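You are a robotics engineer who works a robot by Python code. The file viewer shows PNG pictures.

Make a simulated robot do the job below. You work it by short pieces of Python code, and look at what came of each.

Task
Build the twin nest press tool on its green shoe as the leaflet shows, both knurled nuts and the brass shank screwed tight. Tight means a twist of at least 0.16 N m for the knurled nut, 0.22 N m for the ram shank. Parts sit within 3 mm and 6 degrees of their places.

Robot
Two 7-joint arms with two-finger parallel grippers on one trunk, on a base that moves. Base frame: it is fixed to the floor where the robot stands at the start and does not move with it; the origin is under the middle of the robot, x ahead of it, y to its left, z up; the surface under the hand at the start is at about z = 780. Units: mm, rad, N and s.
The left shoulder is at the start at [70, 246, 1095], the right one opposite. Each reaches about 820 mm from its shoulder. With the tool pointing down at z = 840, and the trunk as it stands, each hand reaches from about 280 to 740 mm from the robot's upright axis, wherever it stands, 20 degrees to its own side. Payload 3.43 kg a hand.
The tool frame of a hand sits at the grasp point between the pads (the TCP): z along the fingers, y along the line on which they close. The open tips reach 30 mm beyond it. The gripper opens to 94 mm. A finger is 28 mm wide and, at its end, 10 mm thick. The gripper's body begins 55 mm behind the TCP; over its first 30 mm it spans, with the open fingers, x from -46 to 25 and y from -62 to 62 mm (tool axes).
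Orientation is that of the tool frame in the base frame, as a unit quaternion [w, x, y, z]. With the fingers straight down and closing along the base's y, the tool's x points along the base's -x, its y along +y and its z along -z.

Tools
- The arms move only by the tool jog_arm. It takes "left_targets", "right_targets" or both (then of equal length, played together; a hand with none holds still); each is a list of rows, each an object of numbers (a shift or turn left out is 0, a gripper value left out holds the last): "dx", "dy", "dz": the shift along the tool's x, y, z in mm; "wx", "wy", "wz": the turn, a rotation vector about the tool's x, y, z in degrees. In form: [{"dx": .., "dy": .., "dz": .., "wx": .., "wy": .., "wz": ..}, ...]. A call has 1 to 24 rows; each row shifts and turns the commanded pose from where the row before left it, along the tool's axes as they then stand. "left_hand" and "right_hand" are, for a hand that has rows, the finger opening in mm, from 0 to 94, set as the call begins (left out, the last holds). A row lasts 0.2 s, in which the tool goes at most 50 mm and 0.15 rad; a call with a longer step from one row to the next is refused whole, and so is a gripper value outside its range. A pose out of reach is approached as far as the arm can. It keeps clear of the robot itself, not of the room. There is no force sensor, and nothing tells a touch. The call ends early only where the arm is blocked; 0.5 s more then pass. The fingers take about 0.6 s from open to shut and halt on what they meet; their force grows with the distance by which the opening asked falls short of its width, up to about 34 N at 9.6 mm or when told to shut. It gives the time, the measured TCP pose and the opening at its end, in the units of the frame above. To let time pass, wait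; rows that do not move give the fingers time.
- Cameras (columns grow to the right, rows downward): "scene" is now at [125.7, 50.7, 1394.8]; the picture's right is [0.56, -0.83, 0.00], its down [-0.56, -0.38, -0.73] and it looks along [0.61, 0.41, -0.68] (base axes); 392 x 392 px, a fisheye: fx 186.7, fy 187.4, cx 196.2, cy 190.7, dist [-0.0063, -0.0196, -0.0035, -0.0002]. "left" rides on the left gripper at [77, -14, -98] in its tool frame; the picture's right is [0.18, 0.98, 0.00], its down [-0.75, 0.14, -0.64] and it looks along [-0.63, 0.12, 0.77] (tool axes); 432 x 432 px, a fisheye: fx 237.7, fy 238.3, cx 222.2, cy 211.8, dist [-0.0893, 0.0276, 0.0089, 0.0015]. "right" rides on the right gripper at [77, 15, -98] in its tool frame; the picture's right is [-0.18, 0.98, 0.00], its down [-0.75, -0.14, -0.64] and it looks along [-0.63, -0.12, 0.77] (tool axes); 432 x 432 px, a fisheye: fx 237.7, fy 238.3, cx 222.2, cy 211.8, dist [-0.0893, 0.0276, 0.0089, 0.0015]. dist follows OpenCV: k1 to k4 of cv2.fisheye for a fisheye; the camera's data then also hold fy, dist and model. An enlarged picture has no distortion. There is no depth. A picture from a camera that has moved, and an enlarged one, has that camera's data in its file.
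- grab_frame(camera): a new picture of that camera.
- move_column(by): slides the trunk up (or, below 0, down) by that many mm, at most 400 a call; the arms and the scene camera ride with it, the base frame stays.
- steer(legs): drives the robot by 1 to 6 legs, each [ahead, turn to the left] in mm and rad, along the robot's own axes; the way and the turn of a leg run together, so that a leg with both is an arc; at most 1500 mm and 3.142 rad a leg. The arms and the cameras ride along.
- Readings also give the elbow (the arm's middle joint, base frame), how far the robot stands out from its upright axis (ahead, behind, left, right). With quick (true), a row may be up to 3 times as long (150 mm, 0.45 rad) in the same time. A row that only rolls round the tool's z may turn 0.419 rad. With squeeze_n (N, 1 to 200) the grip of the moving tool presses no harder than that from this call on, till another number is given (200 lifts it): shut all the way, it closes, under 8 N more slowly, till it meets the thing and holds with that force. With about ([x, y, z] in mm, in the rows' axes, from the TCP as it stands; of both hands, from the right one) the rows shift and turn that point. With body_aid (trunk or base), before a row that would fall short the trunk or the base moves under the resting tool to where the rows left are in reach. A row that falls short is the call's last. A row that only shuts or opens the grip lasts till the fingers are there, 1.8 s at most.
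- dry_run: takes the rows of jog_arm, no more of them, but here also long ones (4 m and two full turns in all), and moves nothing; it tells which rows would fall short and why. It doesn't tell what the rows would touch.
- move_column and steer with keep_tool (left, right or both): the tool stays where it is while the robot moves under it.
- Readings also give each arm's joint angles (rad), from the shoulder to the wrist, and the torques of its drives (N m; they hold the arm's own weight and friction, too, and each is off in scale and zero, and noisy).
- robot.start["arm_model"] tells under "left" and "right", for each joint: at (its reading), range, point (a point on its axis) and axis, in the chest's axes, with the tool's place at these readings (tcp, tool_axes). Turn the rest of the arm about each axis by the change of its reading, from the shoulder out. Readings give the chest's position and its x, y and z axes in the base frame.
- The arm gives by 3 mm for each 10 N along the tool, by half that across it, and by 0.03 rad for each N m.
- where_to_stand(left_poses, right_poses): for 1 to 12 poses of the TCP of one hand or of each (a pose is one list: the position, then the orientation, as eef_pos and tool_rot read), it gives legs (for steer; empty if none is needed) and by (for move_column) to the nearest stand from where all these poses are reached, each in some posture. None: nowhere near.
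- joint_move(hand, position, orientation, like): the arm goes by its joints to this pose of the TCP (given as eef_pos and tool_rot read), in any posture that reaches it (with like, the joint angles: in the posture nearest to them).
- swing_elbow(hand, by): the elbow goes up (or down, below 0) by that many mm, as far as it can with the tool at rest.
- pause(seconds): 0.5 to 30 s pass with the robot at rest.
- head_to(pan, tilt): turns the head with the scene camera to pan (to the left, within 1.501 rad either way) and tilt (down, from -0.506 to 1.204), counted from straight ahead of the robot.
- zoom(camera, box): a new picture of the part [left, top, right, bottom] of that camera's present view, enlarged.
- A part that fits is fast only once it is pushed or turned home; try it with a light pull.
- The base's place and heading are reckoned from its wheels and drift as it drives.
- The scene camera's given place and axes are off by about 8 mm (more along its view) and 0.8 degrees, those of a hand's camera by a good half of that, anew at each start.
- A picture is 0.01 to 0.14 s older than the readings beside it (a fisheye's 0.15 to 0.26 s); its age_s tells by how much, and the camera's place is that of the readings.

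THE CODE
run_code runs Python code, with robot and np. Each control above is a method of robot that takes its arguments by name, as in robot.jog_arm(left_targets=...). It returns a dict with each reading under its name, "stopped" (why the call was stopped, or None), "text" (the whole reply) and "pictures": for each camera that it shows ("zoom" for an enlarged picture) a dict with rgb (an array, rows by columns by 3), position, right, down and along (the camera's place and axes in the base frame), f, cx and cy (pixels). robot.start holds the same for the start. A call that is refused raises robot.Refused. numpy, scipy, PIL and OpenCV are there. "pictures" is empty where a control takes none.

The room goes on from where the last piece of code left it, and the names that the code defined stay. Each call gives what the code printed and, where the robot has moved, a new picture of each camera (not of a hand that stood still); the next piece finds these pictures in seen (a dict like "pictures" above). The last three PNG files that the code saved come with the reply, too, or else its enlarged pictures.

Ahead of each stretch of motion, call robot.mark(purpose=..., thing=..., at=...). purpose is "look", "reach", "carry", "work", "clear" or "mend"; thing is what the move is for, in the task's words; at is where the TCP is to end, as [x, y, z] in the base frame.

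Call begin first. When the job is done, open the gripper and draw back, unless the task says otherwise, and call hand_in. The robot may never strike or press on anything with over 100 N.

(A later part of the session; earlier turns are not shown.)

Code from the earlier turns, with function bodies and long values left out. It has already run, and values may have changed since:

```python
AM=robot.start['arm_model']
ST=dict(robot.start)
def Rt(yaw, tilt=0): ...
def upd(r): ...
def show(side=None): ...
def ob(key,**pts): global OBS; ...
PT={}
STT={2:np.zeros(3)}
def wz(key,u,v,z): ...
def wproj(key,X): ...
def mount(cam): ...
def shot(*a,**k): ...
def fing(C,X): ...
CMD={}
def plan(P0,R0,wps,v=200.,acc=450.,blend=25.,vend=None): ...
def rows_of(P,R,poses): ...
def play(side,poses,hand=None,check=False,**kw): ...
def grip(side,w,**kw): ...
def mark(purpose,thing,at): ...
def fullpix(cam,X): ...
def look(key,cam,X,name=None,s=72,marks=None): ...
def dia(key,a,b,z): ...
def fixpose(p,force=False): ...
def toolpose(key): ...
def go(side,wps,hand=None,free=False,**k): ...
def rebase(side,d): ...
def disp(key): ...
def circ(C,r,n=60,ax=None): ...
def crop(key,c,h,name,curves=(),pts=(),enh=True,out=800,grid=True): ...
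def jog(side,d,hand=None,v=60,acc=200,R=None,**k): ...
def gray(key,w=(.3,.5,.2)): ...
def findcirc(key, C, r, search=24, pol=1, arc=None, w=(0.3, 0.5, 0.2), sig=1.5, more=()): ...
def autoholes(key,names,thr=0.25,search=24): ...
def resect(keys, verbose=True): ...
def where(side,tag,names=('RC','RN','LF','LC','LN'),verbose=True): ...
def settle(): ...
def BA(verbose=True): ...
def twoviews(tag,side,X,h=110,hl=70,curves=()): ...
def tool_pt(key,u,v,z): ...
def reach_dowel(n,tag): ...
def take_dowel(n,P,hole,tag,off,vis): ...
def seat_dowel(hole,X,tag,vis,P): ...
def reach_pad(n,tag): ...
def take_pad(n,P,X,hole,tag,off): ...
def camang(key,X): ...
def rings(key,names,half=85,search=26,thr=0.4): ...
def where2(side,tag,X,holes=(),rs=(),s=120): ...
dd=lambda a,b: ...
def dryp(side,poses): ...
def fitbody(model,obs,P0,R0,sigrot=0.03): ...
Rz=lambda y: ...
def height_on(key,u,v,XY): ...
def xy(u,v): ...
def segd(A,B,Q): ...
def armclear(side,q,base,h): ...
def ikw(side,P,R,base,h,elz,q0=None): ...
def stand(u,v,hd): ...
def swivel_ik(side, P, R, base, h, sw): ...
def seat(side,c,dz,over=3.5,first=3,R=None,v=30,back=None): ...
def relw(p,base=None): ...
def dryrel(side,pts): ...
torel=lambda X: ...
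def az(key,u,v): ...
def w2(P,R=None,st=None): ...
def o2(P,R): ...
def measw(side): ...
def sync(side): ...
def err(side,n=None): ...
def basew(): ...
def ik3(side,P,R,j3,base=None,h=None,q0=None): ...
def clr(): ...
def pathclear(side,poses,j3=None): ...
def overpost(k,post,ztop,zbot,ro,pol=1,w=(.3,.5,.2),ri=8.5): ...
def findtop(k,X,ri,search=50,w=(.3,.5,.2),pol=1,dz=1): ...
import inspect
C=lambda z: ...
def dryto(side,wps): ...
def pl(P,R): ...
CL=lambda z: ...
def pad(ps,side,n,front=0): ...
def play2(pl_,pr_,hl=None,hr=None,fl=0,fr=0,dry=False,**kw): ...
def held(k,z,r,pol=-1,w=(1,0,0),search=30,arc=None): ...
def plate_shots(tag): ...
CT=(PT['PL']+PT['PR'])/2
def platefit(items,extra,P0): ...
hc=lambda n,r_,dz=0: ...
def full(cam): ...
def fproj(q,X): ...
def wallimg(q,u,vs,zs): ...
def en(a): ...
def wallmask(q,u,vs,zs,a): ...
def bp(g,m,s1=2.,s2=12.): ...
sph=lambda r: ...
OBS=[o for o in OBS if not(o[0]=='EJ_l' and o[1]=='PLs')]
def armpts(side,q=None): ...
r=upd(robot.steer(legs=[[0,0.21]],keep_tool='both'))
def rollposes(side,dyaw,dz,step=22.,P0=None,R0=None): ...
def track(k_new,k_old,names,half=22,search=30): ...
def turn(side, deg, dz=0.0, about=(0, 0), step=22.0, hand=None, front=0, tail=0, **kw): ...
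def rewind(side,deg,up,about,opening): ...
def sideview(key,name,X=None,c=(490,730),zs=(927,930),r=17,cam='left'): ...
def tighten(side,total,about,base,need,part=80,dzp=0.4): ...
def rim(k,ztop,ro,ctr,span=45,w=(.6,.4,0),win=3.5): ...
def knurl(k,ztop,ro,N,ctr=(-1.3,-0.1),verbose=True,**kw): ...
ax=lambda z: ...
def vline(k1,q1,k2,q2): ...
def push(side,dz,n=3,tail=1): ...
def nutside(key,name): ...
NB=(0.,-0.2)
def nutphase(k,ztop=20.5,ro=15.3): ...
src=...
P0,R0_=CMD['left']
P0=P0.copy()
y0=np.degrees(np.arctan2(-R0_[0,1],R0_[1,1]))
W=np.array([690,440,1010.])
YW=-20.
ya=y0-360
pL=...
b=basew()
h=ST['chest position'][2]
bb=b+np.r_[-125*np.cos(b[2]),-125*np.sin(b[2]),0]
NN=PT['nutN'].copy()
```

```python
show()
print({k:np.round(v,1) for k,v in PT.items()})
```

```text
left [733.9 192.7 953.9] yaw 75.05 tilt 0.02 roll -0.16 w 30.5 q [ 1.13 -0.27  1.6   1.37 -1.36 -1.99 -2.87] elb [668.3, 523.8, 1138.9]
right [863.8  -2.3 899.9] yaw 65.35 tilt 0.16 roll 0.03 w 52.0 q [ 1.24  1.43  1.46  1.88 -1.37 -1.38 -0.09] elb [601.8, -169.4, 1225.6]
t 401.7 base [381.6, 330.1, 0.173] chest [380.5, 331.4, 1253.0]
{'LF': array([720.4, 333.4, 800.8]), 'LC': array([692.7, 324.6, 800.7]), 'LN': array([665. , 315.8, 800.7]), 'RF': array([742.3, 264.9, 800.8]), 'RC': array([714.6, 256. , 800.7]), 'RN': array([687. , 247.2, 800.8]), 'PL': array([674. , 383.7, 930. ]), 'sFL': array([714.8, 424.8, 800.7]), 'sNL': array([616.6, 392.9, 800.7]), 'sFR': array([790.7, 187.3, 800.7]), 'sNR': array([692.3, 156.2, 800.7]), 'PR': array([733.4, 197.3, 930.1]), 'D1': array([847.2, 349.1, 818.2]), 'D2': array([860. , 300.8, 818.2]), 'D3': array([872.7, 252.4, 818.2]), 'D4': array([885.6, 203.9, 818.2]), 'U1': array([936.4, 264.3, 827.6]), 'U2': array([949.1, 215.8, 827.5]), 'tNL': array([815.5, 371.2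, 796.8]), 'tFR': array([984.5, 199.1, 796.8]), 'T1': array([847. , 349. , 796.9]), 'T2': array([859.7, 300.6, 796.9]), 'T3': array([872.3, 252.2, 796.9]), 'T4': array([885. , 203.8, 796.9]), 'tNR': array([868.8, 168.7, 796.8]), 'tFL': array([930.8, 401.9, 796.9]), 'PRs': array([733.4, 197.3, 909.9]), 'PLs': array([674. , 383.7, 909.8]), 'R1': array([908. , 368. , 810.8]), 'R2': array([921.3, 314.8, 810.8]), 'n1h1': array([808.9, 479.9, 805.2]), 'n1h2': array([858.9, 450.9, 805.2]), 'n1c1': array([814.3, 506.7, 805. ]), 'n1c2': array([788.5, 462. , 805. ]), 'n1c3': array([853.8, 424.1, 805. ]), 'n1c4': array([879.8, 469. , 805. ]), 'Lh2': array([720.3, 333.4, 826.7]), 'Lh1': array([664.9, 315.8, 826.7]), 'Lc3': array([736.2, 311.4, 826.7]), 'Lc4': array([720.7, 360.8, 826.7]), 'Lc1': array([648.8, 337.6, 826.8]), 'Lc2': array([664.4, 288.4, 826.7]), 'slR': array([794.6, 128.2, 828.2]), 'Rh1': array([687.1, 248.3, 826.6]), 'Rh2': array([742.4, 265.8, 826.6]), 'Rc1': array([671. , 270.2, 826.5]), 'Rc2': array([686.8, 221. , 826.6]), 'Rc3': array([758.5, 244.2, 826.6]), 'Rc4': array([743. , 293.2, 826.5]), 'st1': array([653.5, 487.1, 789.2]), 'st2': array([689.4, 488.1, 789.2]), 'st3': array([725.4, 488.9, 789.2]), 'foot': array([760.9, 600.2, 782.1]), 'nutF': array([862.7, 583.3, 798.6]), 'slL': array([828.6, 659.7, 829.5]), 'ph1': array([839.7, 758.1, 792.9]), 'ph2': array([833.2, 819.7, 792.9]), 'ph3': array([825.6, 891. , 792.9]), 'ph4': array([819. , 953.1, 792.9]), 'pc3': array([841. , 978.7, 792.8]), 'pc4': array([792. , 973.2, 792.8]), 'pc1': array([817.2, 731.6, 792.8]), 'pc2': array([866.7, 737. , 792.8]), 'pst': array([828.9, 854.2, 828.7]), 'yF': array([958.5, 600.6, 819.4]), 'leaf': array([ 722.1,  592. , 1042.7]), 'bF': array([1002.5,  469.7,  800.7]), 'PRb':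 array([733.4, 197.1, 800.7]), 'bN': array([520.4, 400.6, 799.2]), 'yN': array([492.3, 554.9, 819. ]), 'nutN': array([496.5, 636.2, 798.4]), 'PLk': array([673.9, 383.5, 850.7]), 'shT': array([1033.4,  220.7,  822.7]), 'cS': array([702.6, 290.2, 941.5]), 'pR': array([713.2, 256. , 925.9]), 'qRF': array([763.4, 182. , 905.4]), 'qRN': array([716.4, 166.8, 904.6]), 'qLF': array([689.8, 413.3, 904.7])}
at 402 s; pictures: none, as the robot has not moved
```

```python
P0,R0=CMD['left'];P0=P0.copy()
def yawof(R): return np.degrees(np.arctan2(-R[0,1],R[1,1]))
print(yawof(R0))
pa=rollposes('left',222,62.,step=23.)
print(len(pa))
pb=plan(pa[-1][0],pa[-1][1],[(W,Rt(-8))],v=220,acc=500)
print(len(pb),yawof(pa[-1][1]))
pL=[CMD['left']]*2+pa+pb
print(len(pL))
rows=rows_of(*CMD['left'],pL)
for r_ in rows: print({k:round(v,1) for k,v in r_.items()})
print(dryp('left',pL[:24]))
print(pathclear('left',pL))
```

```text
74.00000000000006
12
10 -63.999999999999936
24
{'dx': 0.0, 'dy': 0.0, 'dz': 0.0, 'wx': 0.0, 'wy': 0.0, 'wz': 0.0}
{'dx': 0.0, 'dy': 0.0, 'dz': 0.0, 'wx': 0.0, 'wy': 0.0, 'wz': 0.0}
{'dx': 0.0, 'dy': 0.0, 'dz': -2.1, 'wx': 0.0, 'wy': 0.0, 'wz': -7.6}
{'dx': 0.0, 'dy': 0.0, 'dz': -4.6, 'wx': 0.0, 'wy': 0.0, 'wz': -16.3}
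{'dx': 0.0, 'dy': 0.0, 'dz': -6.1, 'wx': 0.0, 'wy': 0.0, 'wz': -21.8}
{'dx': 0.0, 'dy': 0.0, 'dz': -6.1, 'wx': 0.0, 'wy': 0.0, 'wz': -21.8}
{'dx': 0.0, 'dy': 0.0, 'dz': -6.1, 'wx': 0.0, 'wy': 0.0, 'wz': -21.8}
{'dx': 0.0, 'dy': 0.0, 'dz': -6.1, 'wx': 0.0, 'wy': 0.0, 'wz': -21.8}
{'dx': 0.0, 'dy': 0.0, 'dz': -6.1, 'wx': 0.0, 'wy': 0.0, 'wz': -21.8}
{'dx': 0.0, 'dy': 0.0, 'dz': -6.1, 'wx': 0.0, 'wy': 0.0, 'wz': -21.8}
{'dx': 0.0, 'dy': 0.0, 'dz': -6.1, 'wx': 0.0, 'wy': 0.0, 'wz': -21.8}
{'dx': 0.0, 'dy': 0.0, 'dz': -6.1, 'wx': 0.0, 'wy': 0.0, 'wz': -21.8}
{'dx': 0.0, 'dy': 0.0, 'dz': -4.6, 'wx': 0.0, 'wy': 0.0, 'wz': -16.3}
{'dx': 0.0, 'dy': 0.0, 'dz': -2.1, 'wx': 0.0, 'wy': 0.0, 'wz': -7.6}
{'dx': 6.6, 'dy': 1.9, 'dz': 0.2, 'wx': 0.0, 'wy': 0.0, 'wz': -1.6}
{'dx': 19.6, 'dy': 6.1, 'dz': 0.5, 'wx': 0.0, 'wy': 0.0, 'wz': -4.7}
{'dx': 28.9, 'dy': 11.7, 'dz': 0.8, 'wx': 0.0, 'wy': 0.0, 'wz': -7.1}
{'dx': 27.9, 'dy': 15.6, 'dz': 0.8, 'wx': 0.0, 'wy': 0.0, 'wz': -7.3}
{'dx': 25.7, 'dy': 19.1, 'dz': 0.8, 'wx': 0.0, 'wy': 0.0, 'wz': -7.3}
{'dx': 23.1, 'dy': 22.2, 'dz': 0.8, 'wx': 0.0, 'wy': 0.0, 'wz': -7.3}
{'dx': 20.1, 'dy': 25.0, 'dz': 0.8, 'wx': 0.0, 'wy': 0.0, 'wz': -7.3}
{'dx': 16.3, 'dy': 26.6, 'dz': 0.8, 'wx': 0.0, 'wy': 0.0, 'wz': -7.1}
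{'dx': 8.5, 'dy': 18.7, 'dz': 0.5, 'wx': 0.0, 'wy': 0.0, 'wz': -4.7}
{'dx': 2.3, 'dy': 6.4, 'dz': 0.2, 'wx': 0.0, 'wy': 0.0, 'wz': -1.6}
every row is in reach
{'fore': 76, 'wrist': 96, 'cam': 165}
at 402 s; pictures: scene
```

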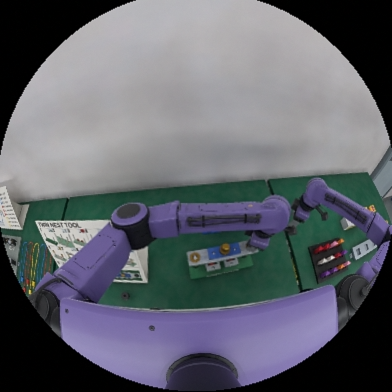

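```python
mark('clear','knurled nut on the right post',W)
try:
    play('left',pL,hand=46)
except robot.Refused as e:
    print('REFUSED',e)
err('left');show()
```

```text
REFUSED row 4 steps farther than a row can; nothing moved
left rows None at [732.3  195.05 953.9 ] meas-cmd [-0.87 -3.56 -0.55] rot [-0.02 -0.16  1.29] w 30.5 t 401.7
left [733.9 192.7 953.9] yaw 75.05 tilt 0.02 roll -0.16 w 30.5 q [ 1.13 -0.27  1.6   1.37 -1.36 -1.99 -2.87] elb [668.3, 523.8, 1138.9]
right [863.8  -2.3 899.9] yaw 65.35 tilt 0.16 roll 0.03 w 52.0 q [ 1.24  1.43  1.46  1.88 -1.37 -1.38 -0.09] elb [601.8, -169.4, 1225.6]
t 401.7 base [381.6, 330.1, 0.173] chest [380.5, 331.4, 1253.0]
at 402 s; pictures: scene
```

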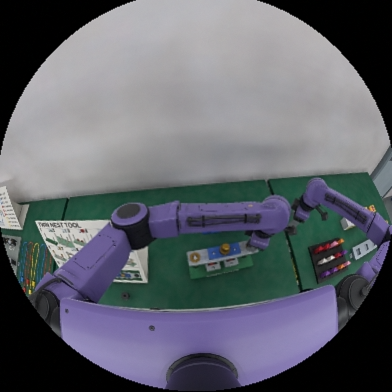

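```python
P0,R0=CMD['left'];P0=P0.copy()
pa=[];y=0;z=0
for dy,dz in [(4,14),(8.3,28),(8.4,20)]+[(17,0)]+[(23.5,0)]*7+[(19.8,0)]:
    y+=dy;z+=dz;pa.append((P0+[0,0,z],Rz(y)@R0))
print(y,z)
pb=plan(pa[-1][0],pa[-1][1],[(W,Rt(-8))],v=220,acc=500)
pL=[CMD['left']]*2+pa+pb
print(len(pL),dryp('left',pL))
mark('clear','knurled nut on the right post',W)
try:
    play('left',pL,hand=46)
except robot.Refused as e:
    print('REFUSED',e)
err('left');show()
```

```text
222.0 62
24 every row is in reach
left rows None at [ 686.27  437.96 1010.4 ] meas-cmd [-3.73 -2.04  0.4 ] rot [ 0.1  -0.24  0.33] w 45.7 t 407.9
left [ 688.9  435.8 1010.4] yaw -7.91 tilt 0.22 roll 0.13 w 45.7 q [ 2.16  0.36  0.94  2.25 -1.04 -1.1   1.63] elb [631.6, 705.5, 1391.1]
right [863.6  -2.2 900. ] yaw 65.35 tilt 0.16 roll 0.03 w 52.0 q [ 1.22  1.44  1.48  1.88 -1.36 -1.39 -0.09] elb [600.2, -169.7, 1224.1]
t 407.9 base [381.6, 330.1, 0.173] chest [379.4, 331.2, 1250.5]
at 408 s; pictures: scene, left
```

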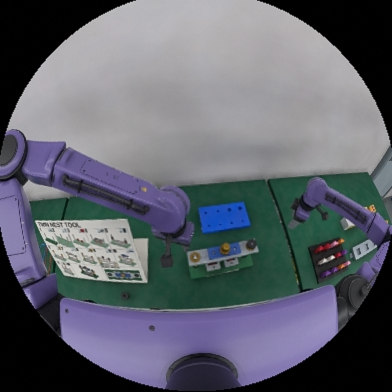

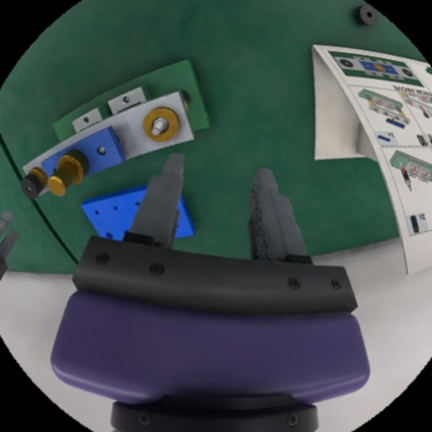

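```python
eL=measw('left')[0]-CMD['left'][0];eR=measw('right')[0]-CMD['right'][0]
b0=basew().copy();RL0=CMD['left'][1].copy();RR0=CMD['right'][1].copy()
mark('reach','knurled nut',[496,636,818])
r=upd(robot.steer(legs=[[-125,0]]));print(r['text'][:300])
settle()
STAND=7;STT[7]=STT[6].copy()
print(b0,basew())
show()
```

```text
t: 409.3
left_eef_pos: [567.9, 414.2, 1009.5]
left_tool_rot: [0.0, 0.066, 0.998, 0.002]
left_width: 45.7
left_joint angles: [2.161, 0.354, 0.935, 2.255, -1.04, -1.1, 1.63]
left_joint torques: [11.18, 1.67, 5.54, -1.57, 0.0, 0.02, -0.02]
left_elbow: [508.3, 683.6, 1393.0]
right_eef_pos: [744.2, -21.3
[379.42 330.95   0.18] [254.2  311.12   0.18]
left [ 566.4  415.  1009.4] yaw -7.57 tilt 0.10 roll 0.24 w 45.7 q [ 2.16  0.35  0.94  2.25 -1.04 -1.1   1.63] elb [508.3, 683.6, 1393.0]
right [742.9 -21.7 900.4] yaw 65.50 tilt 0.25 roll -0.03 w 52.0 q [ 1.22  1.44  1.48  1.88 -1.36 -1.39 -0.09] elb [482.9, -187.9, 1225.8]
t 409.8 base [256.3, 310.8, 0.18] chest [257.2, 308.2, 1251.2]
at 410 s; pictures: scene, right, left
```

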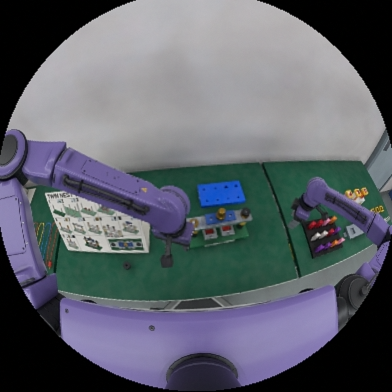

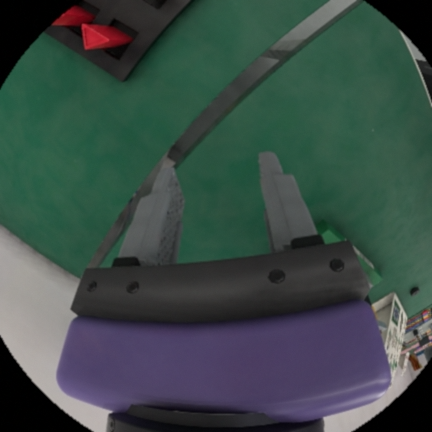

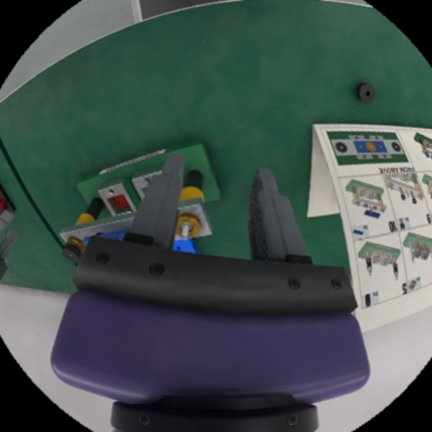

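```python
db=basew()[2]-b0[2];print(np.degrees(db))
CMD['left']=(measw('left')[0]-eL,Rz(np.degrees(db))@RL0)
CMD['right']=(measw('right')[0]-eR,Rz(np.degrees(db))@RR0)
look('z7a','left',PT['PL']*.5+PT['sNL']*.5,'z7a.png',s=110,marks=['PL','sNL','qLF','Lc1'])
look('z7b','left',PT['Rh1']*.5+PT['sNR']*.5,'z7b.png',s=110,marks=['sNR','Rh1','qRN','Rc1','Rc2'])
look('z7c','scene',PT['cS']*.5+PT['Rh1']*.5,'z7c.png',s=80,marks=['PL','sNL','sNR','Lh1','Rh1','qRF','qRN','qLF'])
```

```text
0.40107045659157664
z7a PL [471.59  19.53]
z7a sNL [354.49 714.07]
z7a qLF [278.2   55.45]
z7a Lc1 [654.33 513.68]
z7b sNR [441.72 412.47]
z7b Rh1 [199.01 368.18]
z7b qRN [578.39 137.52]
z7b Rc1 [141.12 407.43]
z7b Rc2 [286.26 373.35]
z7c PL [ 83.61 326.32]
z7c sNL [ 50.24 575.13]
z7c sNR [595.43 475.15]
z7c Lh1 [239.69 468.54]
z7c Rh1 [397.09 439.08]
z7c qRF [584.56 216.01]
z7c qRN [626.09 320.73]
z7c qLF [ 18.54 310.69]
at 410 s; pictures: z7a.png, z7b.png, z7c.png
```

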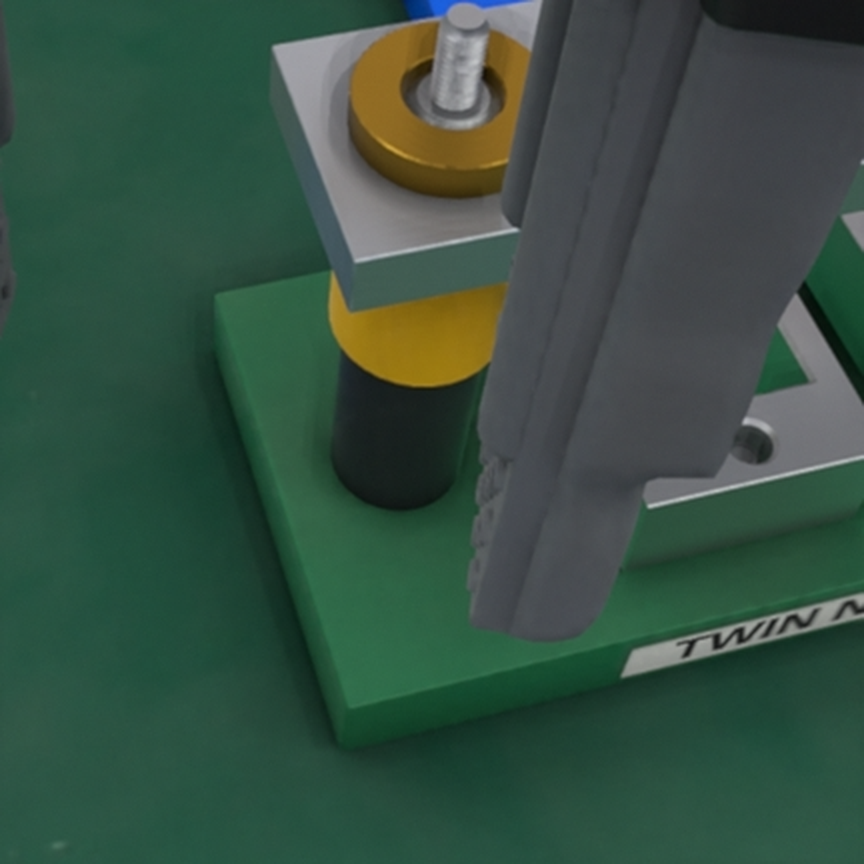

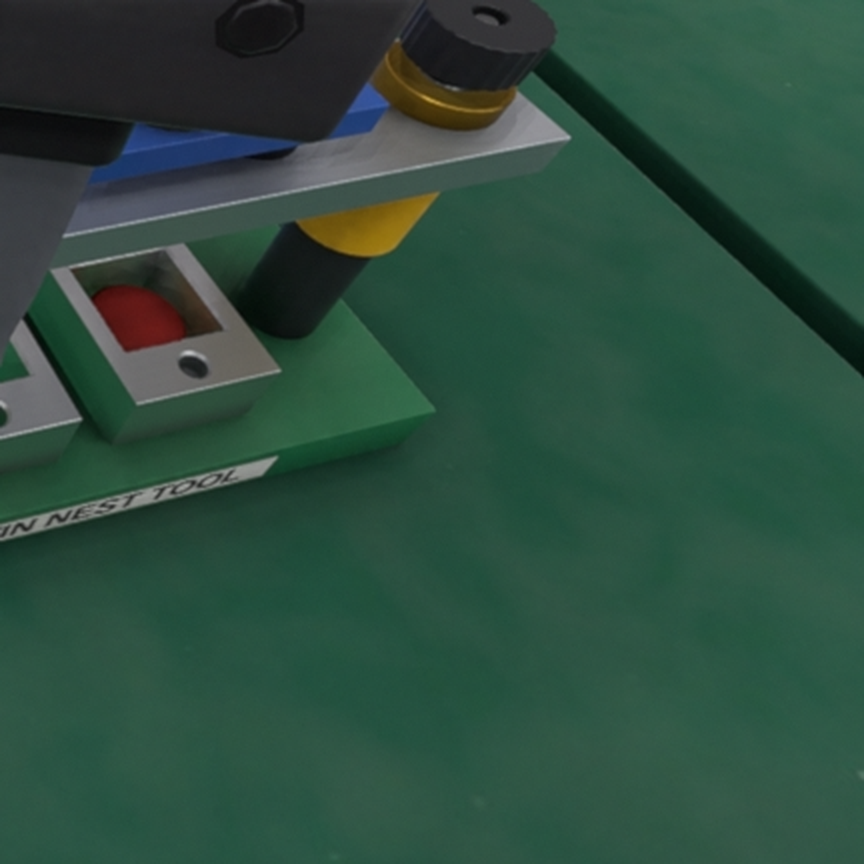

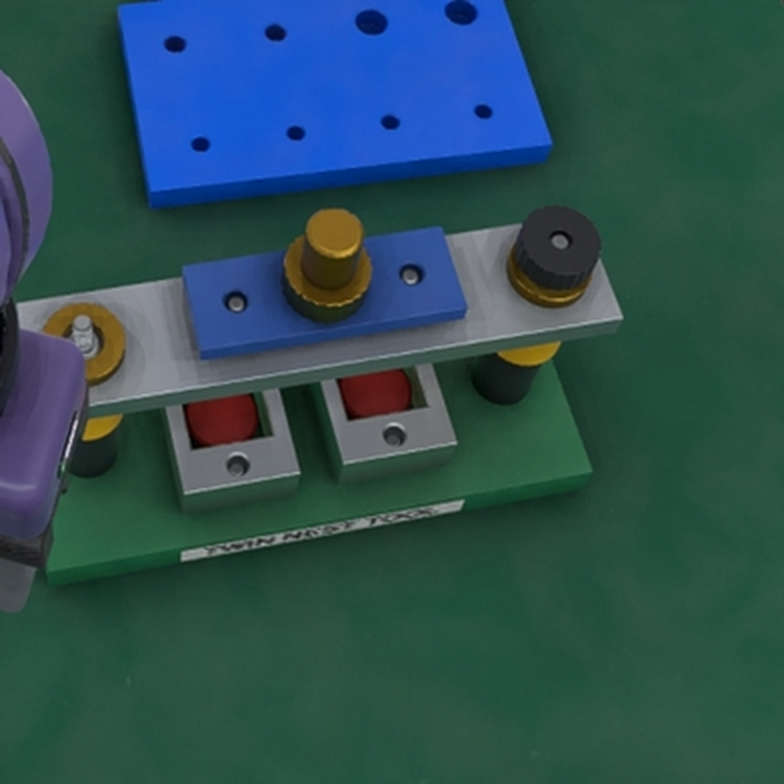

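```python
ob('z7a',PL=(465,16),sNL=(347,709),qLF=(271,47),Lc1=(647,507),Lh1=(753,440),sFL=(216,296))
ob('z7b',sNR=(435,409),Rh1=(193,364),qRN=(571,137),Rc1=(136,403),Rc2=(280,371))
ob('z7c',PL=(82,323),sNL=(48,572),sNR=(592,471),Lh1=(238,465),Rh1=(394,435),qRN=(622,319),T1=(200,144),T2=(295.5,133),T3=(390,122),T4=(483,111))
BA(True);print(STT[7])
CMD['left']=(measw('left')[0]-eL,CMD['left'][1]);CMD['right']=(measw('right')[0]-eR,CMD['right'][1])
print({k:np.round(PT[k],2) for k in ['PL','PR','nutN']})
look('z7d','left',NN,'z7d.png',s=72,marks=['nutN'])
look('z7e','scene',NN,'z7e.png',s=66,marks=['nutN'])
err('left');err('right')
```

```text
left [ 1.9   0.16 -6.97] [ 0.26  0.29 -0.2 ] sd [0.19 0.28 0.43] [0.04 0.03 0.04]
right [ 2.18 -0.98 -2.19] [ 0.13 -0.06 -0.22] sd [0.15 0.26 0.38] [0.03 0.03 0.03]
scene [-3.8   3.1  17.03] [-0.09 -0.36  0.32] sd [0.79 0.82 0.73] [0.07 0.07 0.06]
rms mm 1.69 worst [('ES_r2', 'T2', 47.21), ('BA_l_shoe', 'Rc4', 1.03), ('BA_r_shoe', 'sFR', 1.03), ('BA_s_plate', 'yF', 1.03), ('AM_s', 'Rc1', 1.01)] chi2 25612 n 1612
[-3.73  1.13  0.  ]
{'PL': array([674.05, 383.65, 929.87]), 'PR': array([733.4 , 197.26, 929.88]), 'nutN': array([496.66, 636.12, 798.24])}
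z7d nutN [543.66 332.85]
z7e nutN [459.34 324.12]
left rows None at [ 562.13  415.59 1009.4 ] meas-cmd [-3.73 -2.04  0.4 ] rot [ 0.22 -0.13  0.26] w 45.7 t 409.8
right rows None at [740.38 -20.4  900.4 ] meas-cmd [2.83 0.7  0.  ] rot [ 0.22 -0.13  0.33] w 52.0 t 409.8
at 410 s; pictures: z7d.png, z7e.png
```

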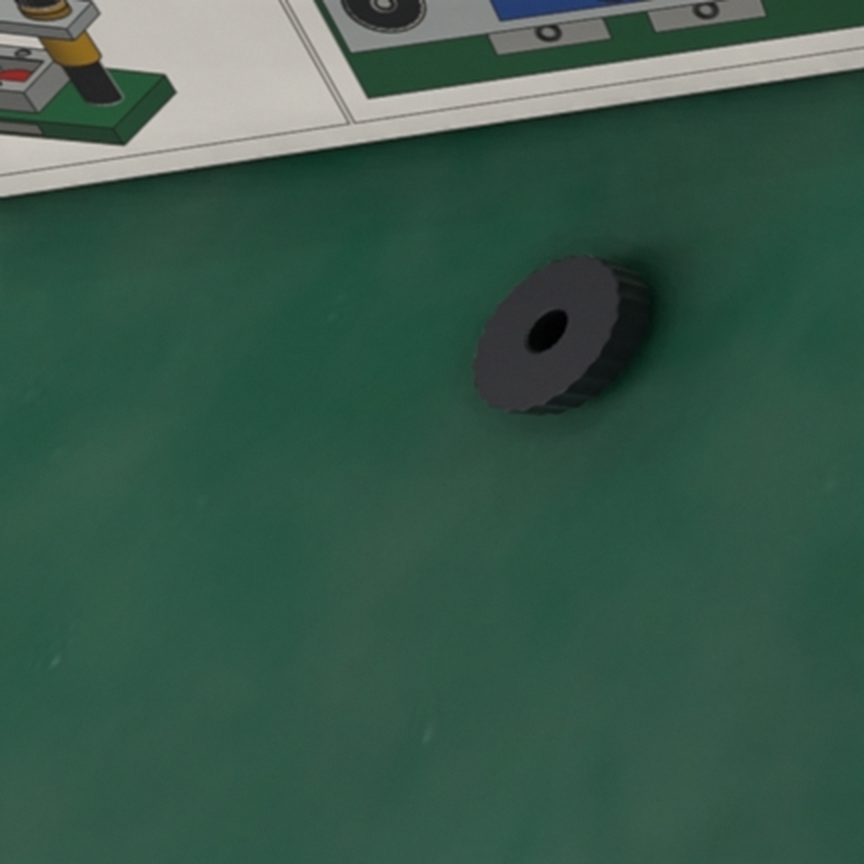

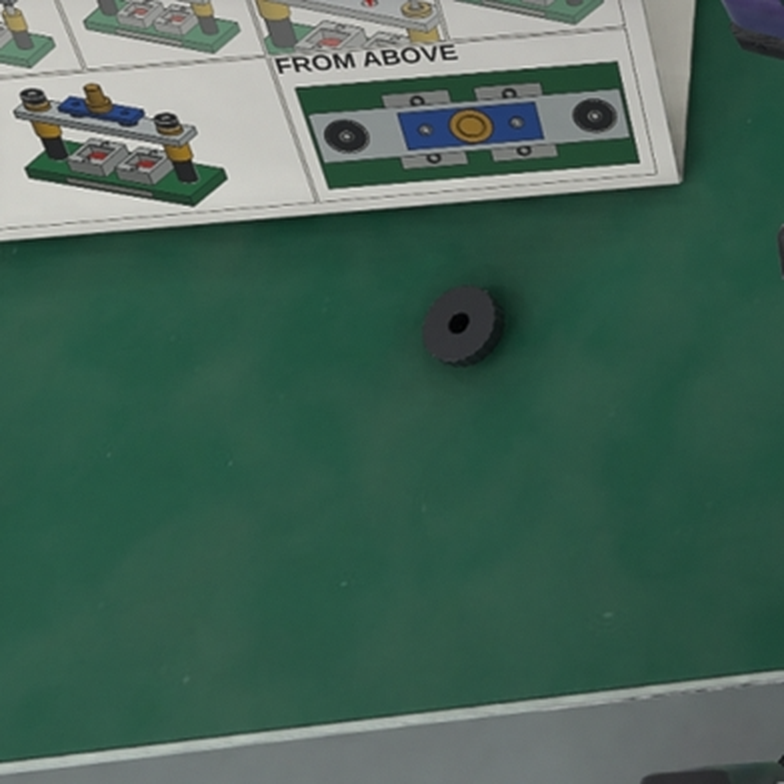

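```python
OBS=[o for o in OBS if not(o[0]=='ES_r2' and o[1]=='T2')]
ob('z7d',nutN=(546.5,330.5));ob('z7e',nutN=(458.5,322.5))
BA(True);NN=PT['nutN'].copy();print(NN,PT['PL'],STT[7])
CMD['left']=(measw('left')[0]-eL,CMD['left'][1]);CMD['right']=(measw('right')[0]-eR,CMD['right'][1])
H=np.array([NN[0],NN[1],845.])
pN=plan(*CMD['left'],[((512,590,895),Rt(-2),50),(H,Rt(0))],v=220,acc=450)
print(len(pN),dryp('left',pN+[(H+[0,0,-27],Rt(0))]))
print(pathclear('left',pN))
q=np.array(ST['left_joint angles'])
for P,R in pN[::2]+[pN[-1]]:
    q,e=ik3('left',P,R,q[2],q0=q);print(np.round(P),np.round(q,2),round(e,2))
print(np.array(AM['left']['range']))
```

```text
left [ 1.86  0.16 -6.99] [ 0.26  0.3  -0.2 ] sd [0.19 0.28 0.43] [0.04 0.03 0.04]
right [ 2.16 -0.99 -2.18] [ 0.13 -0.05 -0.23] sd [0.15 0.26 0.38] [0.03 0.03 0.03]
scene [-3.92  3.19 17.05] [-0.09 -0.35  0.32] sd [0.79 0.81 0.72] [0.07 0.07 0.06]
rms mm 0.30 worst [('BA_l_shoe', 'Rc4', 1.02), ('BA_s_plate', 'yF', 1.02), ('AM_s', 'Rc1', 1.0), ('BA_r_shoe', 'sFR', 1.0), ('BA_r_shoe', 'sFL', 0.94)] chi2 589 n 1614
[496.85 636.16 797.94] [674.01 383.66 929.88] [-3.75  1.13  0.  ]
9 every row is in reach
{'fore': 126, 'wrist': 51, 'cam': 179}
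[ 564.  425. 1004.] [ 2.12  0.39  0.94  2.25 -1.07 -1.13  1.62] 0.0
[547. 479. 968.] [ 1.91  0.68  0.94  2.35 -1.31 -1.28  1.69] 0.0
[525. 549. 922.] [ 1.68  1.03  0.94  2.4  -1.56 -1.38  1.58] 0.0
[505. 613. 870.] [ 1.49  1.27  0.94  2.34 -1.76 -1.3   1.37] 0.0
[497. 636. 845.] [ 1.42  1.31  0.93  2.28 -1.83 -1.22  1.3 ] 0.0
[497. 636. 845.] [ 1.42  1.31  0.93  2.28 -1.83 -1.22  1.3 ] 0.0
[[-1.15  2.97]
 [-0.4   2.57]
 [-2.57  2.57]
 [ 0.03  2.51]
 [-2.86  2.86]
 [-2.86  2.86]
 [-3.    3.  ]]
at 410 s; pictures: scene
```

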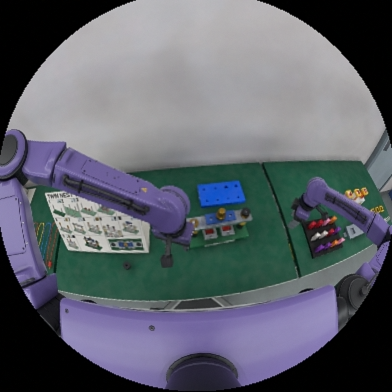

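```python
mark('reach','knurled nut',[NN[0],NN[1],818])
play('left',pN,hand=52);settle();err('left');show('left')
look('z7f','left',NN,'z7f.png',s=110,marks=['nutN'])
e,Xn=findtop('z7f',NN,4.5,search=40,dz=0.5)
```

```text
left rows None at [492.79 633.48 847.2 ] meas-cmd [-4.06 -2.68  2.2 ] rot [0.   0.   0.15] w 51.6 t 412.6
left [498.2 633.3 847.2] yaw -0.11 tilt 0.00 roll 0.00 w 51.6 q [ 2.01  0.97  0.26  2.3  -1.89 -0.85  1.45] elb [407.0, 821.7, 1296.4]
t 412.6 base [256.4, 310.8, 0.18] chest [255.9, 309.9, 1249.3]
z7f nutN [434.24 408.6 ]
found [ 0.75 24.5 ] 0.82 in tool [-1.71  2.53 48.93] at [494.11 635.55 797.94]
at 413 s; pictures: scene, left, z7f.png
```

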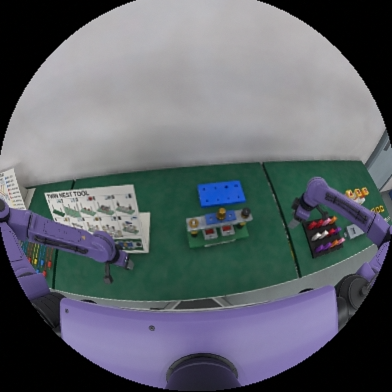

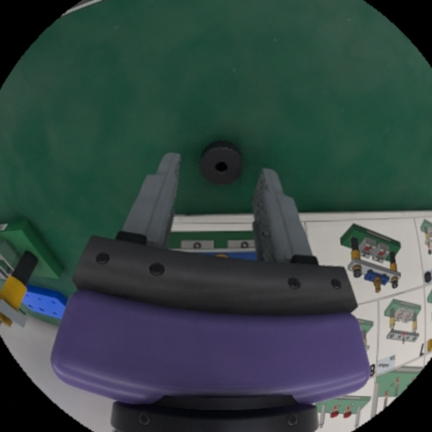

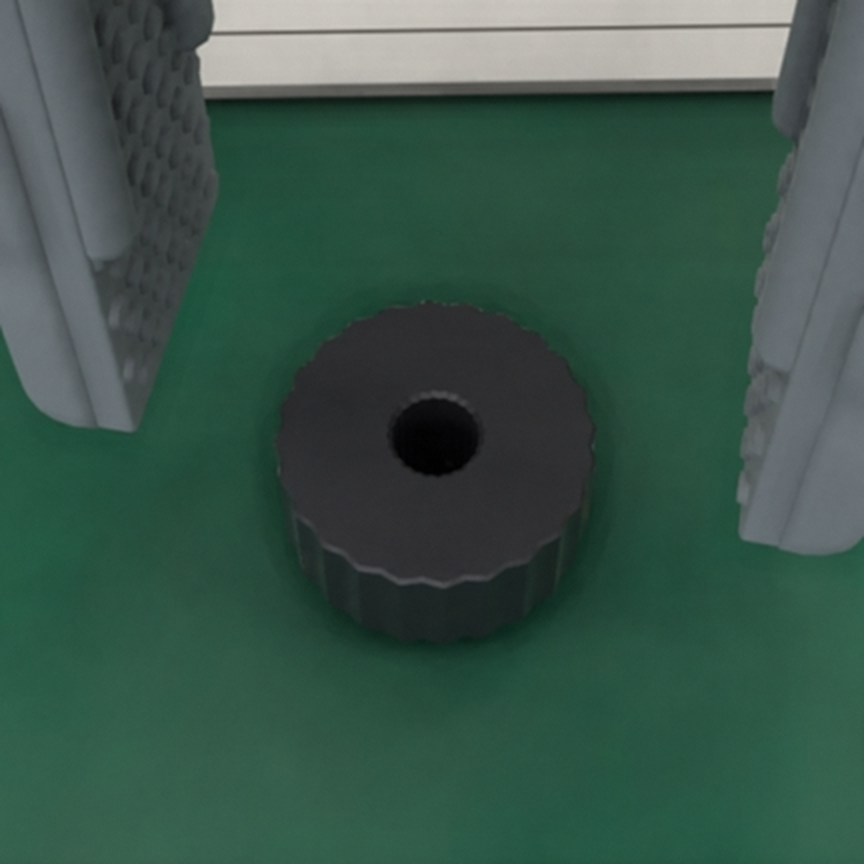

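```python
P0,R0=CMD['left'];P0=P0.copy()
c=R0@np.array([e[0]-NB[0],e[1]-NB[1],0]);print(c)
pp=plan(P0,R0,[(P0+[c[0],c[1],-14],R0,6),(P0+[c[0],c[1],-29.2],R0)],60,200)
play('left',pp);settle();err('left')
look('z7g','left',NN,'z7g.png',s=130,marks=['nutN'])
e2,Xn2=findtop('z7g',NN,4.5,search=45,dz=0.5)
```

```text
[1.71 2.73 0.  ]
left rows None at [493.77 636.28 817.1 ] meas-cmd [-4.79 -2.61  1.3 ] rot [0.   0.   0.15] w 51.6 t 414.3
z7g nutN [427.24 414.13]
found [-3.25 11.  ] 0.79 in tool [-1.65  0.15 19.16] at [495.44 636.24 797.94]
at 414 s; pictures: scene, left, z7g.png
```

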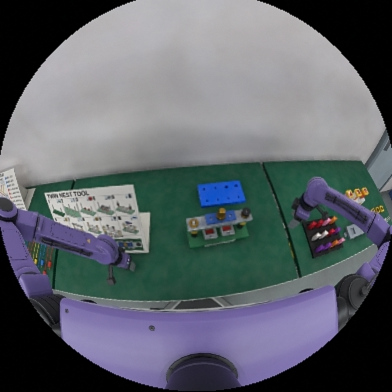

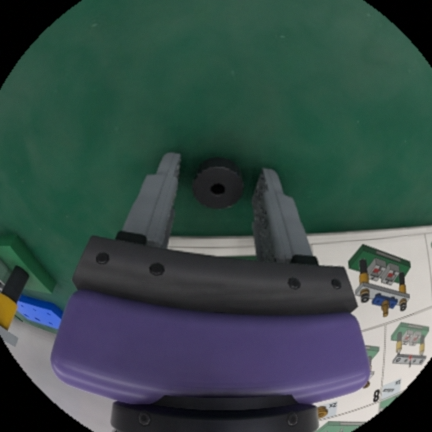

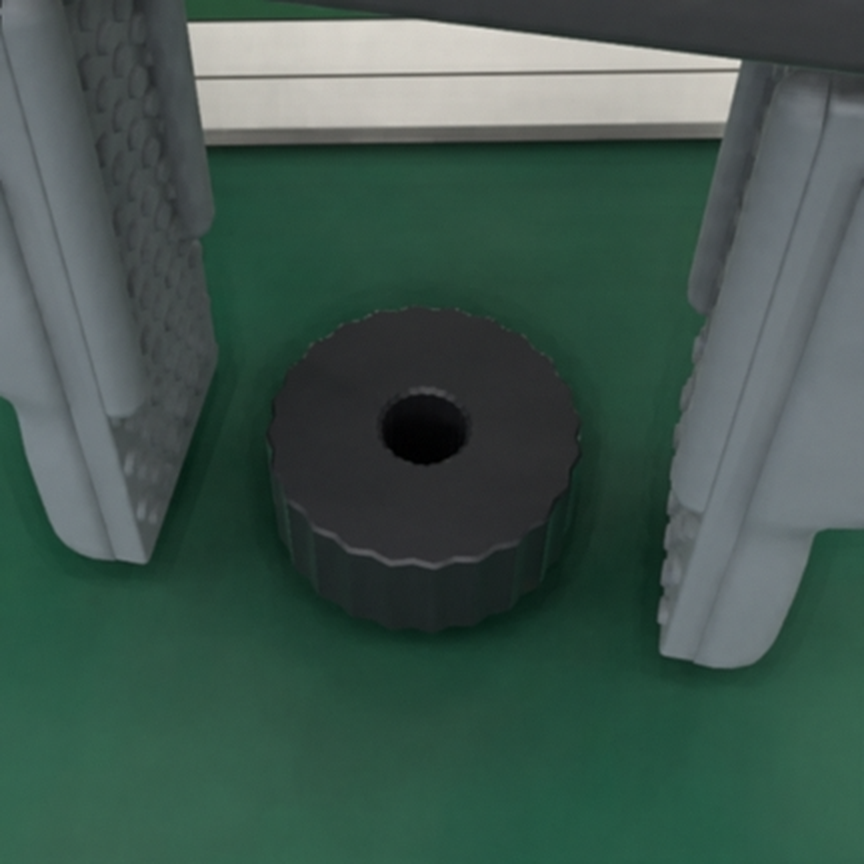

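```python
P0,R0=CMD['left'];P0=P0.copy()
play('left',[(P0+[0.7,0.1,0.],R0),(P0+[1.4,0.2,0.],R0)])
grip('left',0);settle();err('left')
look('z7h','left',NN,'z7h.png',s=130,marks=['nutN'])
e3,Xn3=findtop('z7h',NN+[0,0,.4],4.5,search=45,dz=0.5)
```

```text
left rows None at [494.47 636.39 816.9 ] meas-cmd [-5.49 -2.71  1.1 ] rot [0.   0.   0.15] w 30.5 t 416.7
left rows None at [494.67 636.39 816.8 ] meas-cmd [-5.29 -2.71  1.  ] rot [0.   0.   0.15] w 30.5 t 417.2
z7h nutN [418.3  415.19]
found [-9.75 16.5 ] 0.75 in tool [-0.06 -0.04 17.95] at [494.67 636.77 798.34]
at 417 s; pictures: scene, left, z7h.png
```

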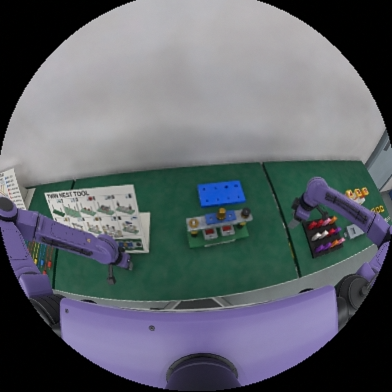

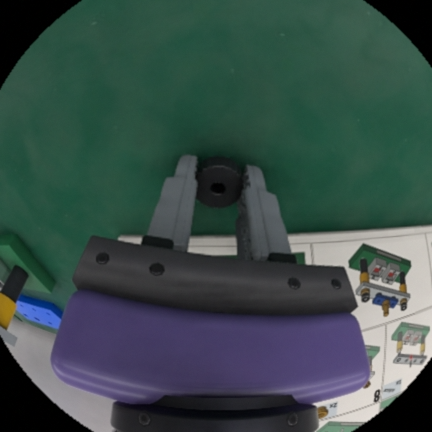

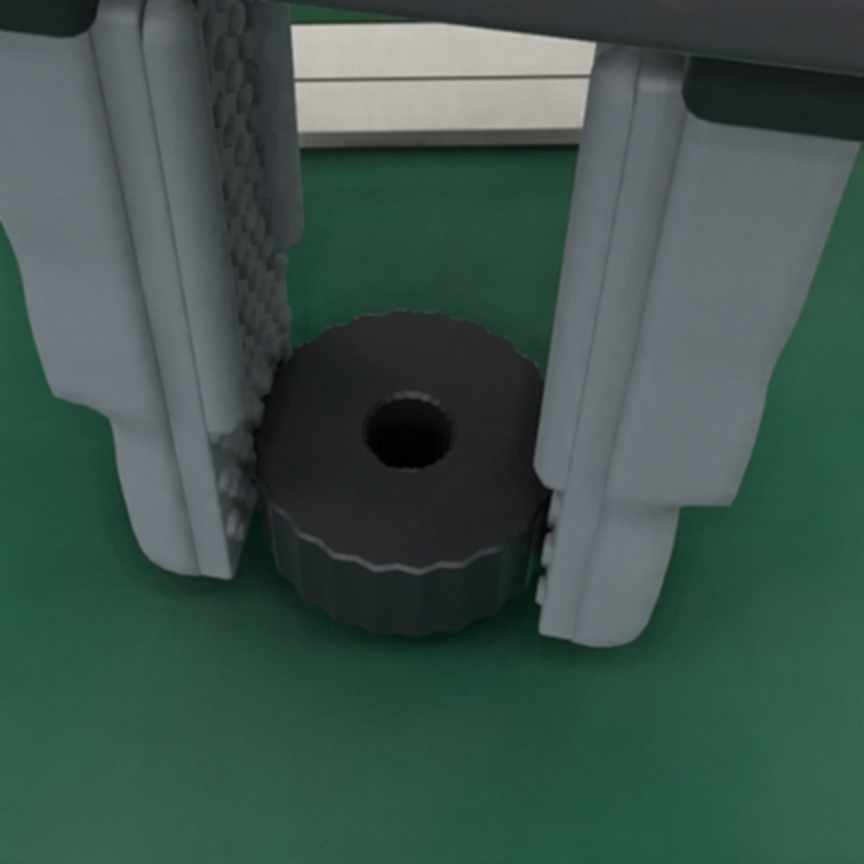

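```python
PL=PT['PL'].copy()
print('qLN',wz('z7a',353,263,904.7))
PT['qLN']=wz('z7a',353,263,904.7)
HP=np.array([PL[0],PL[1],974.])
q=np.array(ST['left_joint angles'])
for j3 in [0.2,0.5,0.9,1.3,1.6]:
    for yw in [55]:
        qq,e_=ik3('left',HP-[0,0,20],Rt(yw),j3,q0=np.array([2,.5,j3,1.8,-1,-1.1,2.5]));print(j3,yw,np.round(qq,2),round(e_,2),armclear('left',qq,basew(),ST['chest position'][2]))
P0,R0=CMD['left'];P0=P0.copy()
pC=plan(P0,R0,[(P0+[0,-2,55],Rt(2),30),((565,490,985),Rt(32),70),(HP+[-14,14,8],Rt(53),15),(HP,Rt(55))],v=220,acc=400)
print(len(pC),dryp('left',pC));print(pathclear('left',pC))
for P,R in pC: print(np.round(P),round(yawof(R)))
```

```text
qLN [643.66 399.14 904.7 ]
0.2 55 [ 2.35 -0.4   0.45  1.74  0.04 -0.63  1.63] 0.87 {'fore': 183, 'wrist': 141, 'cam': 258, 'elbow': array([ 500.,  479., 1415.])}
0.5 55 [ 2.31 -0.33  0.5   1.74 -0.14 -0.65  1.78] 0.0 {'fore': 184, 'wrist': 142, 'cam': 258, 'elbow': array([ 508.,  498., 1412.])}
0.9 55 [ 1.94  0.12  0.9   1.74 -0.95 -1.09  2.45] 0.0 {'fore': 172, 'wrist': 142, 'cam': 258, 'elbow': array([ 547.,  628., 1336.])}
1.3 55 [ 1.55  0.32  1.3   1.74 -1.18 -1.55  2.66] 0.0 {'fore': 141, 'wrist': 142, 'cam': 258, 'elbow': array([ 543.,  679., 1235.])}
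1.6 55 [ 1.26  0.35  1.6   1.74 -1.28 -1.87  2.76] 0.0 {'fore': 122, 'wrist': 142, 'cam': 258, 'elbow': array([ 527.,  685., 1163.])}
13 every row is in reach
{'fore': 112, 'wrist': 37, 'cam': 165}
[500. 639. 823.] 0
[500. 638. 843.] 1
[504. 628. 875.] 2
[515. 603. 897.] 9
[528. 573. 920.] 15
[542. 543. 944.] 21
[558. 512. 965.] 28
[579. 482. 978.] 35
[605. 451. 983.] 41
[634. 423. 983.] 47
[655. 402. 982.] 53
[670. 388. 977.] 54
[674. 384. 974.] 55
at 417 s; pictures: scene
```

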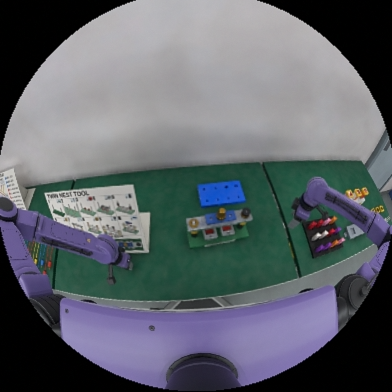

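```python
off=np.array([4.3,2.4,-0.4])
P0,R0=CMD['left'];P0=P0.copy()
pC=plan(P0,R0,[(P0+[-2,-2,55],Rt(2),30),((560,490,985),Rt(33),70),(HP+off+[-14,14,8],Rt(56),15),(HP+off,Rt(58))],v=220,acc=400)
mark('carry','knurled nut',[PL[0],PL[1],957])
play('left',pC);settle();err('left');show('left')
look('z8a','left',PL+[0,0,-10],'z8a.png',s=150,marks=['PL','qLF','qLN','sFL','sNL'])
look('z8s','scene',PL+[0,0,0],'z8s.png',s=66,marks=['PL','sNL','Lh1','qLN'])
```

```text
left rows None at [674.37 382.33 973.2 ] meas-cmd [-3.94 -3.73 -0.4 ] rot [ 0.11 -0.2   0.17] w 30.5 t 421.0
left [678.6 381.3 973.2] yaw 57.90 tilt 0.20 roll -0.11 w 30.5 q [ 2.02  0.12  0.87  1.77 -0.87 -1.06  2.47] elb [546.4, 621.6, 1362.7]
t 421.0 base [256.4, 310.8, 0.18] chest [257.0, 309.2, 1250.1]
z8a PL [423.11 343.34]
z8a qLF [443.   248.99]
z8a qLN [214.34 400.69]
z8a sFL [506.14 412.5 ]
z8a sNL [164.51 677.8 ]
z8s PL [393.48 376.57]
z8s sNL [350.96 694.76]
z8s Lh1 [592.51 558.8 ]
z8s qLN [331.96 495.91]
at 421 s; pictures: scene, left, z8a.png, z8s.png
```

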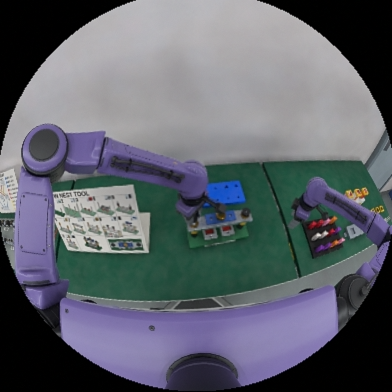

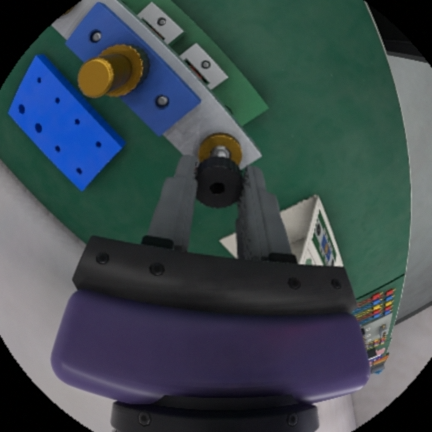

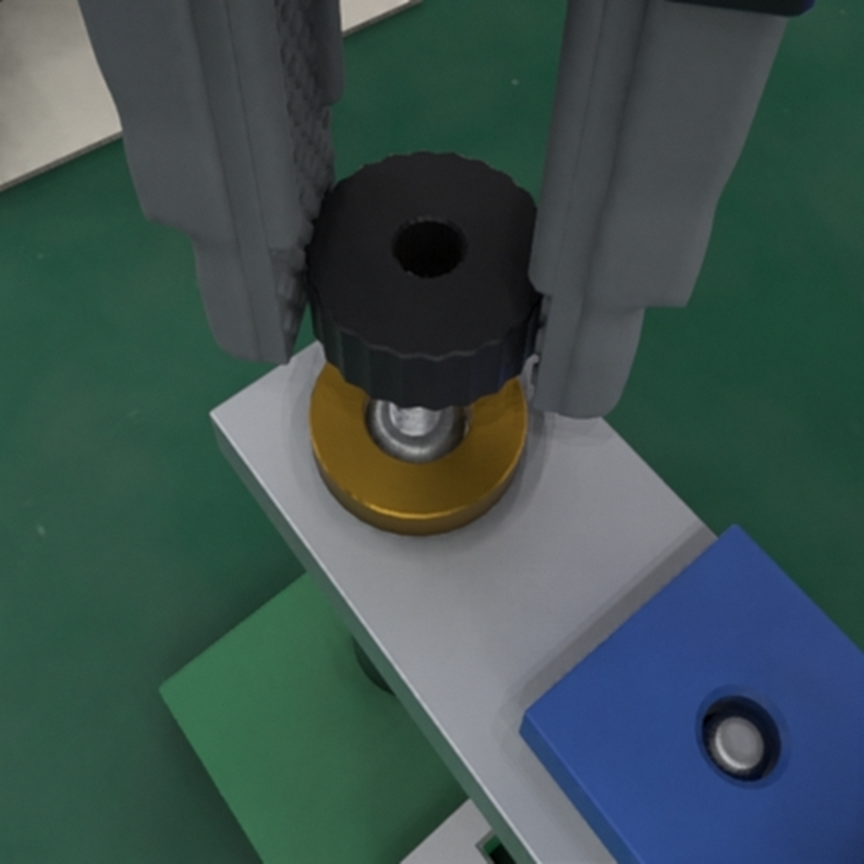

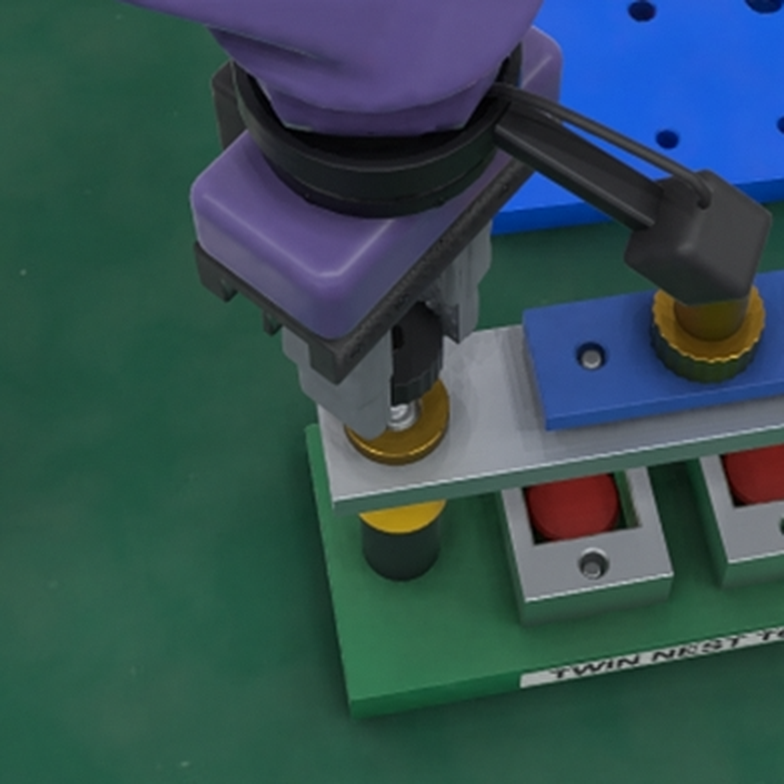

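```python
look('z8b','left',(PT['Lh1']+PT['Rh1'])/2,'z8b.png',s=100,marks=['Lh1','Rh1','Lc1','Lc2','Rc1','Rc2'])
look('z8c','left',(PT['T1']+PT['T3'])/2,'z8c.png',s=120,marks=['T1','T2','T3','T4','tNL','tFL'])
look('z8d','left',PL+[0,0,-15],'z8d.png',s=72,marks=['PLs','qLN'])
```

```text
z8b Lh1 [253.33 184.44]
z8b Rh1 [507.09 544.42]
z8b Lc1 [154.47 108.95]
z8b Lc2 [304.45 335.46]
z8b Rc1 [374.73 433.83]
z8b Rc2 [598.35 768.58]
z8c T1 [154.63 202.66]
z8c T2 [270.89 304.99]
z8c T3 [412.88 430.1 ]
z8c T4 [590.38 586.25]
z8c tNL [ 60.27 181.32]
z8c tFL [210.88  48.53]
z8d PLs [420.31 436.3 ]
z8d qLN [-53.16 421.18]
at 421 s; pictures: z8b.png, z8c.png, z8d.png
```

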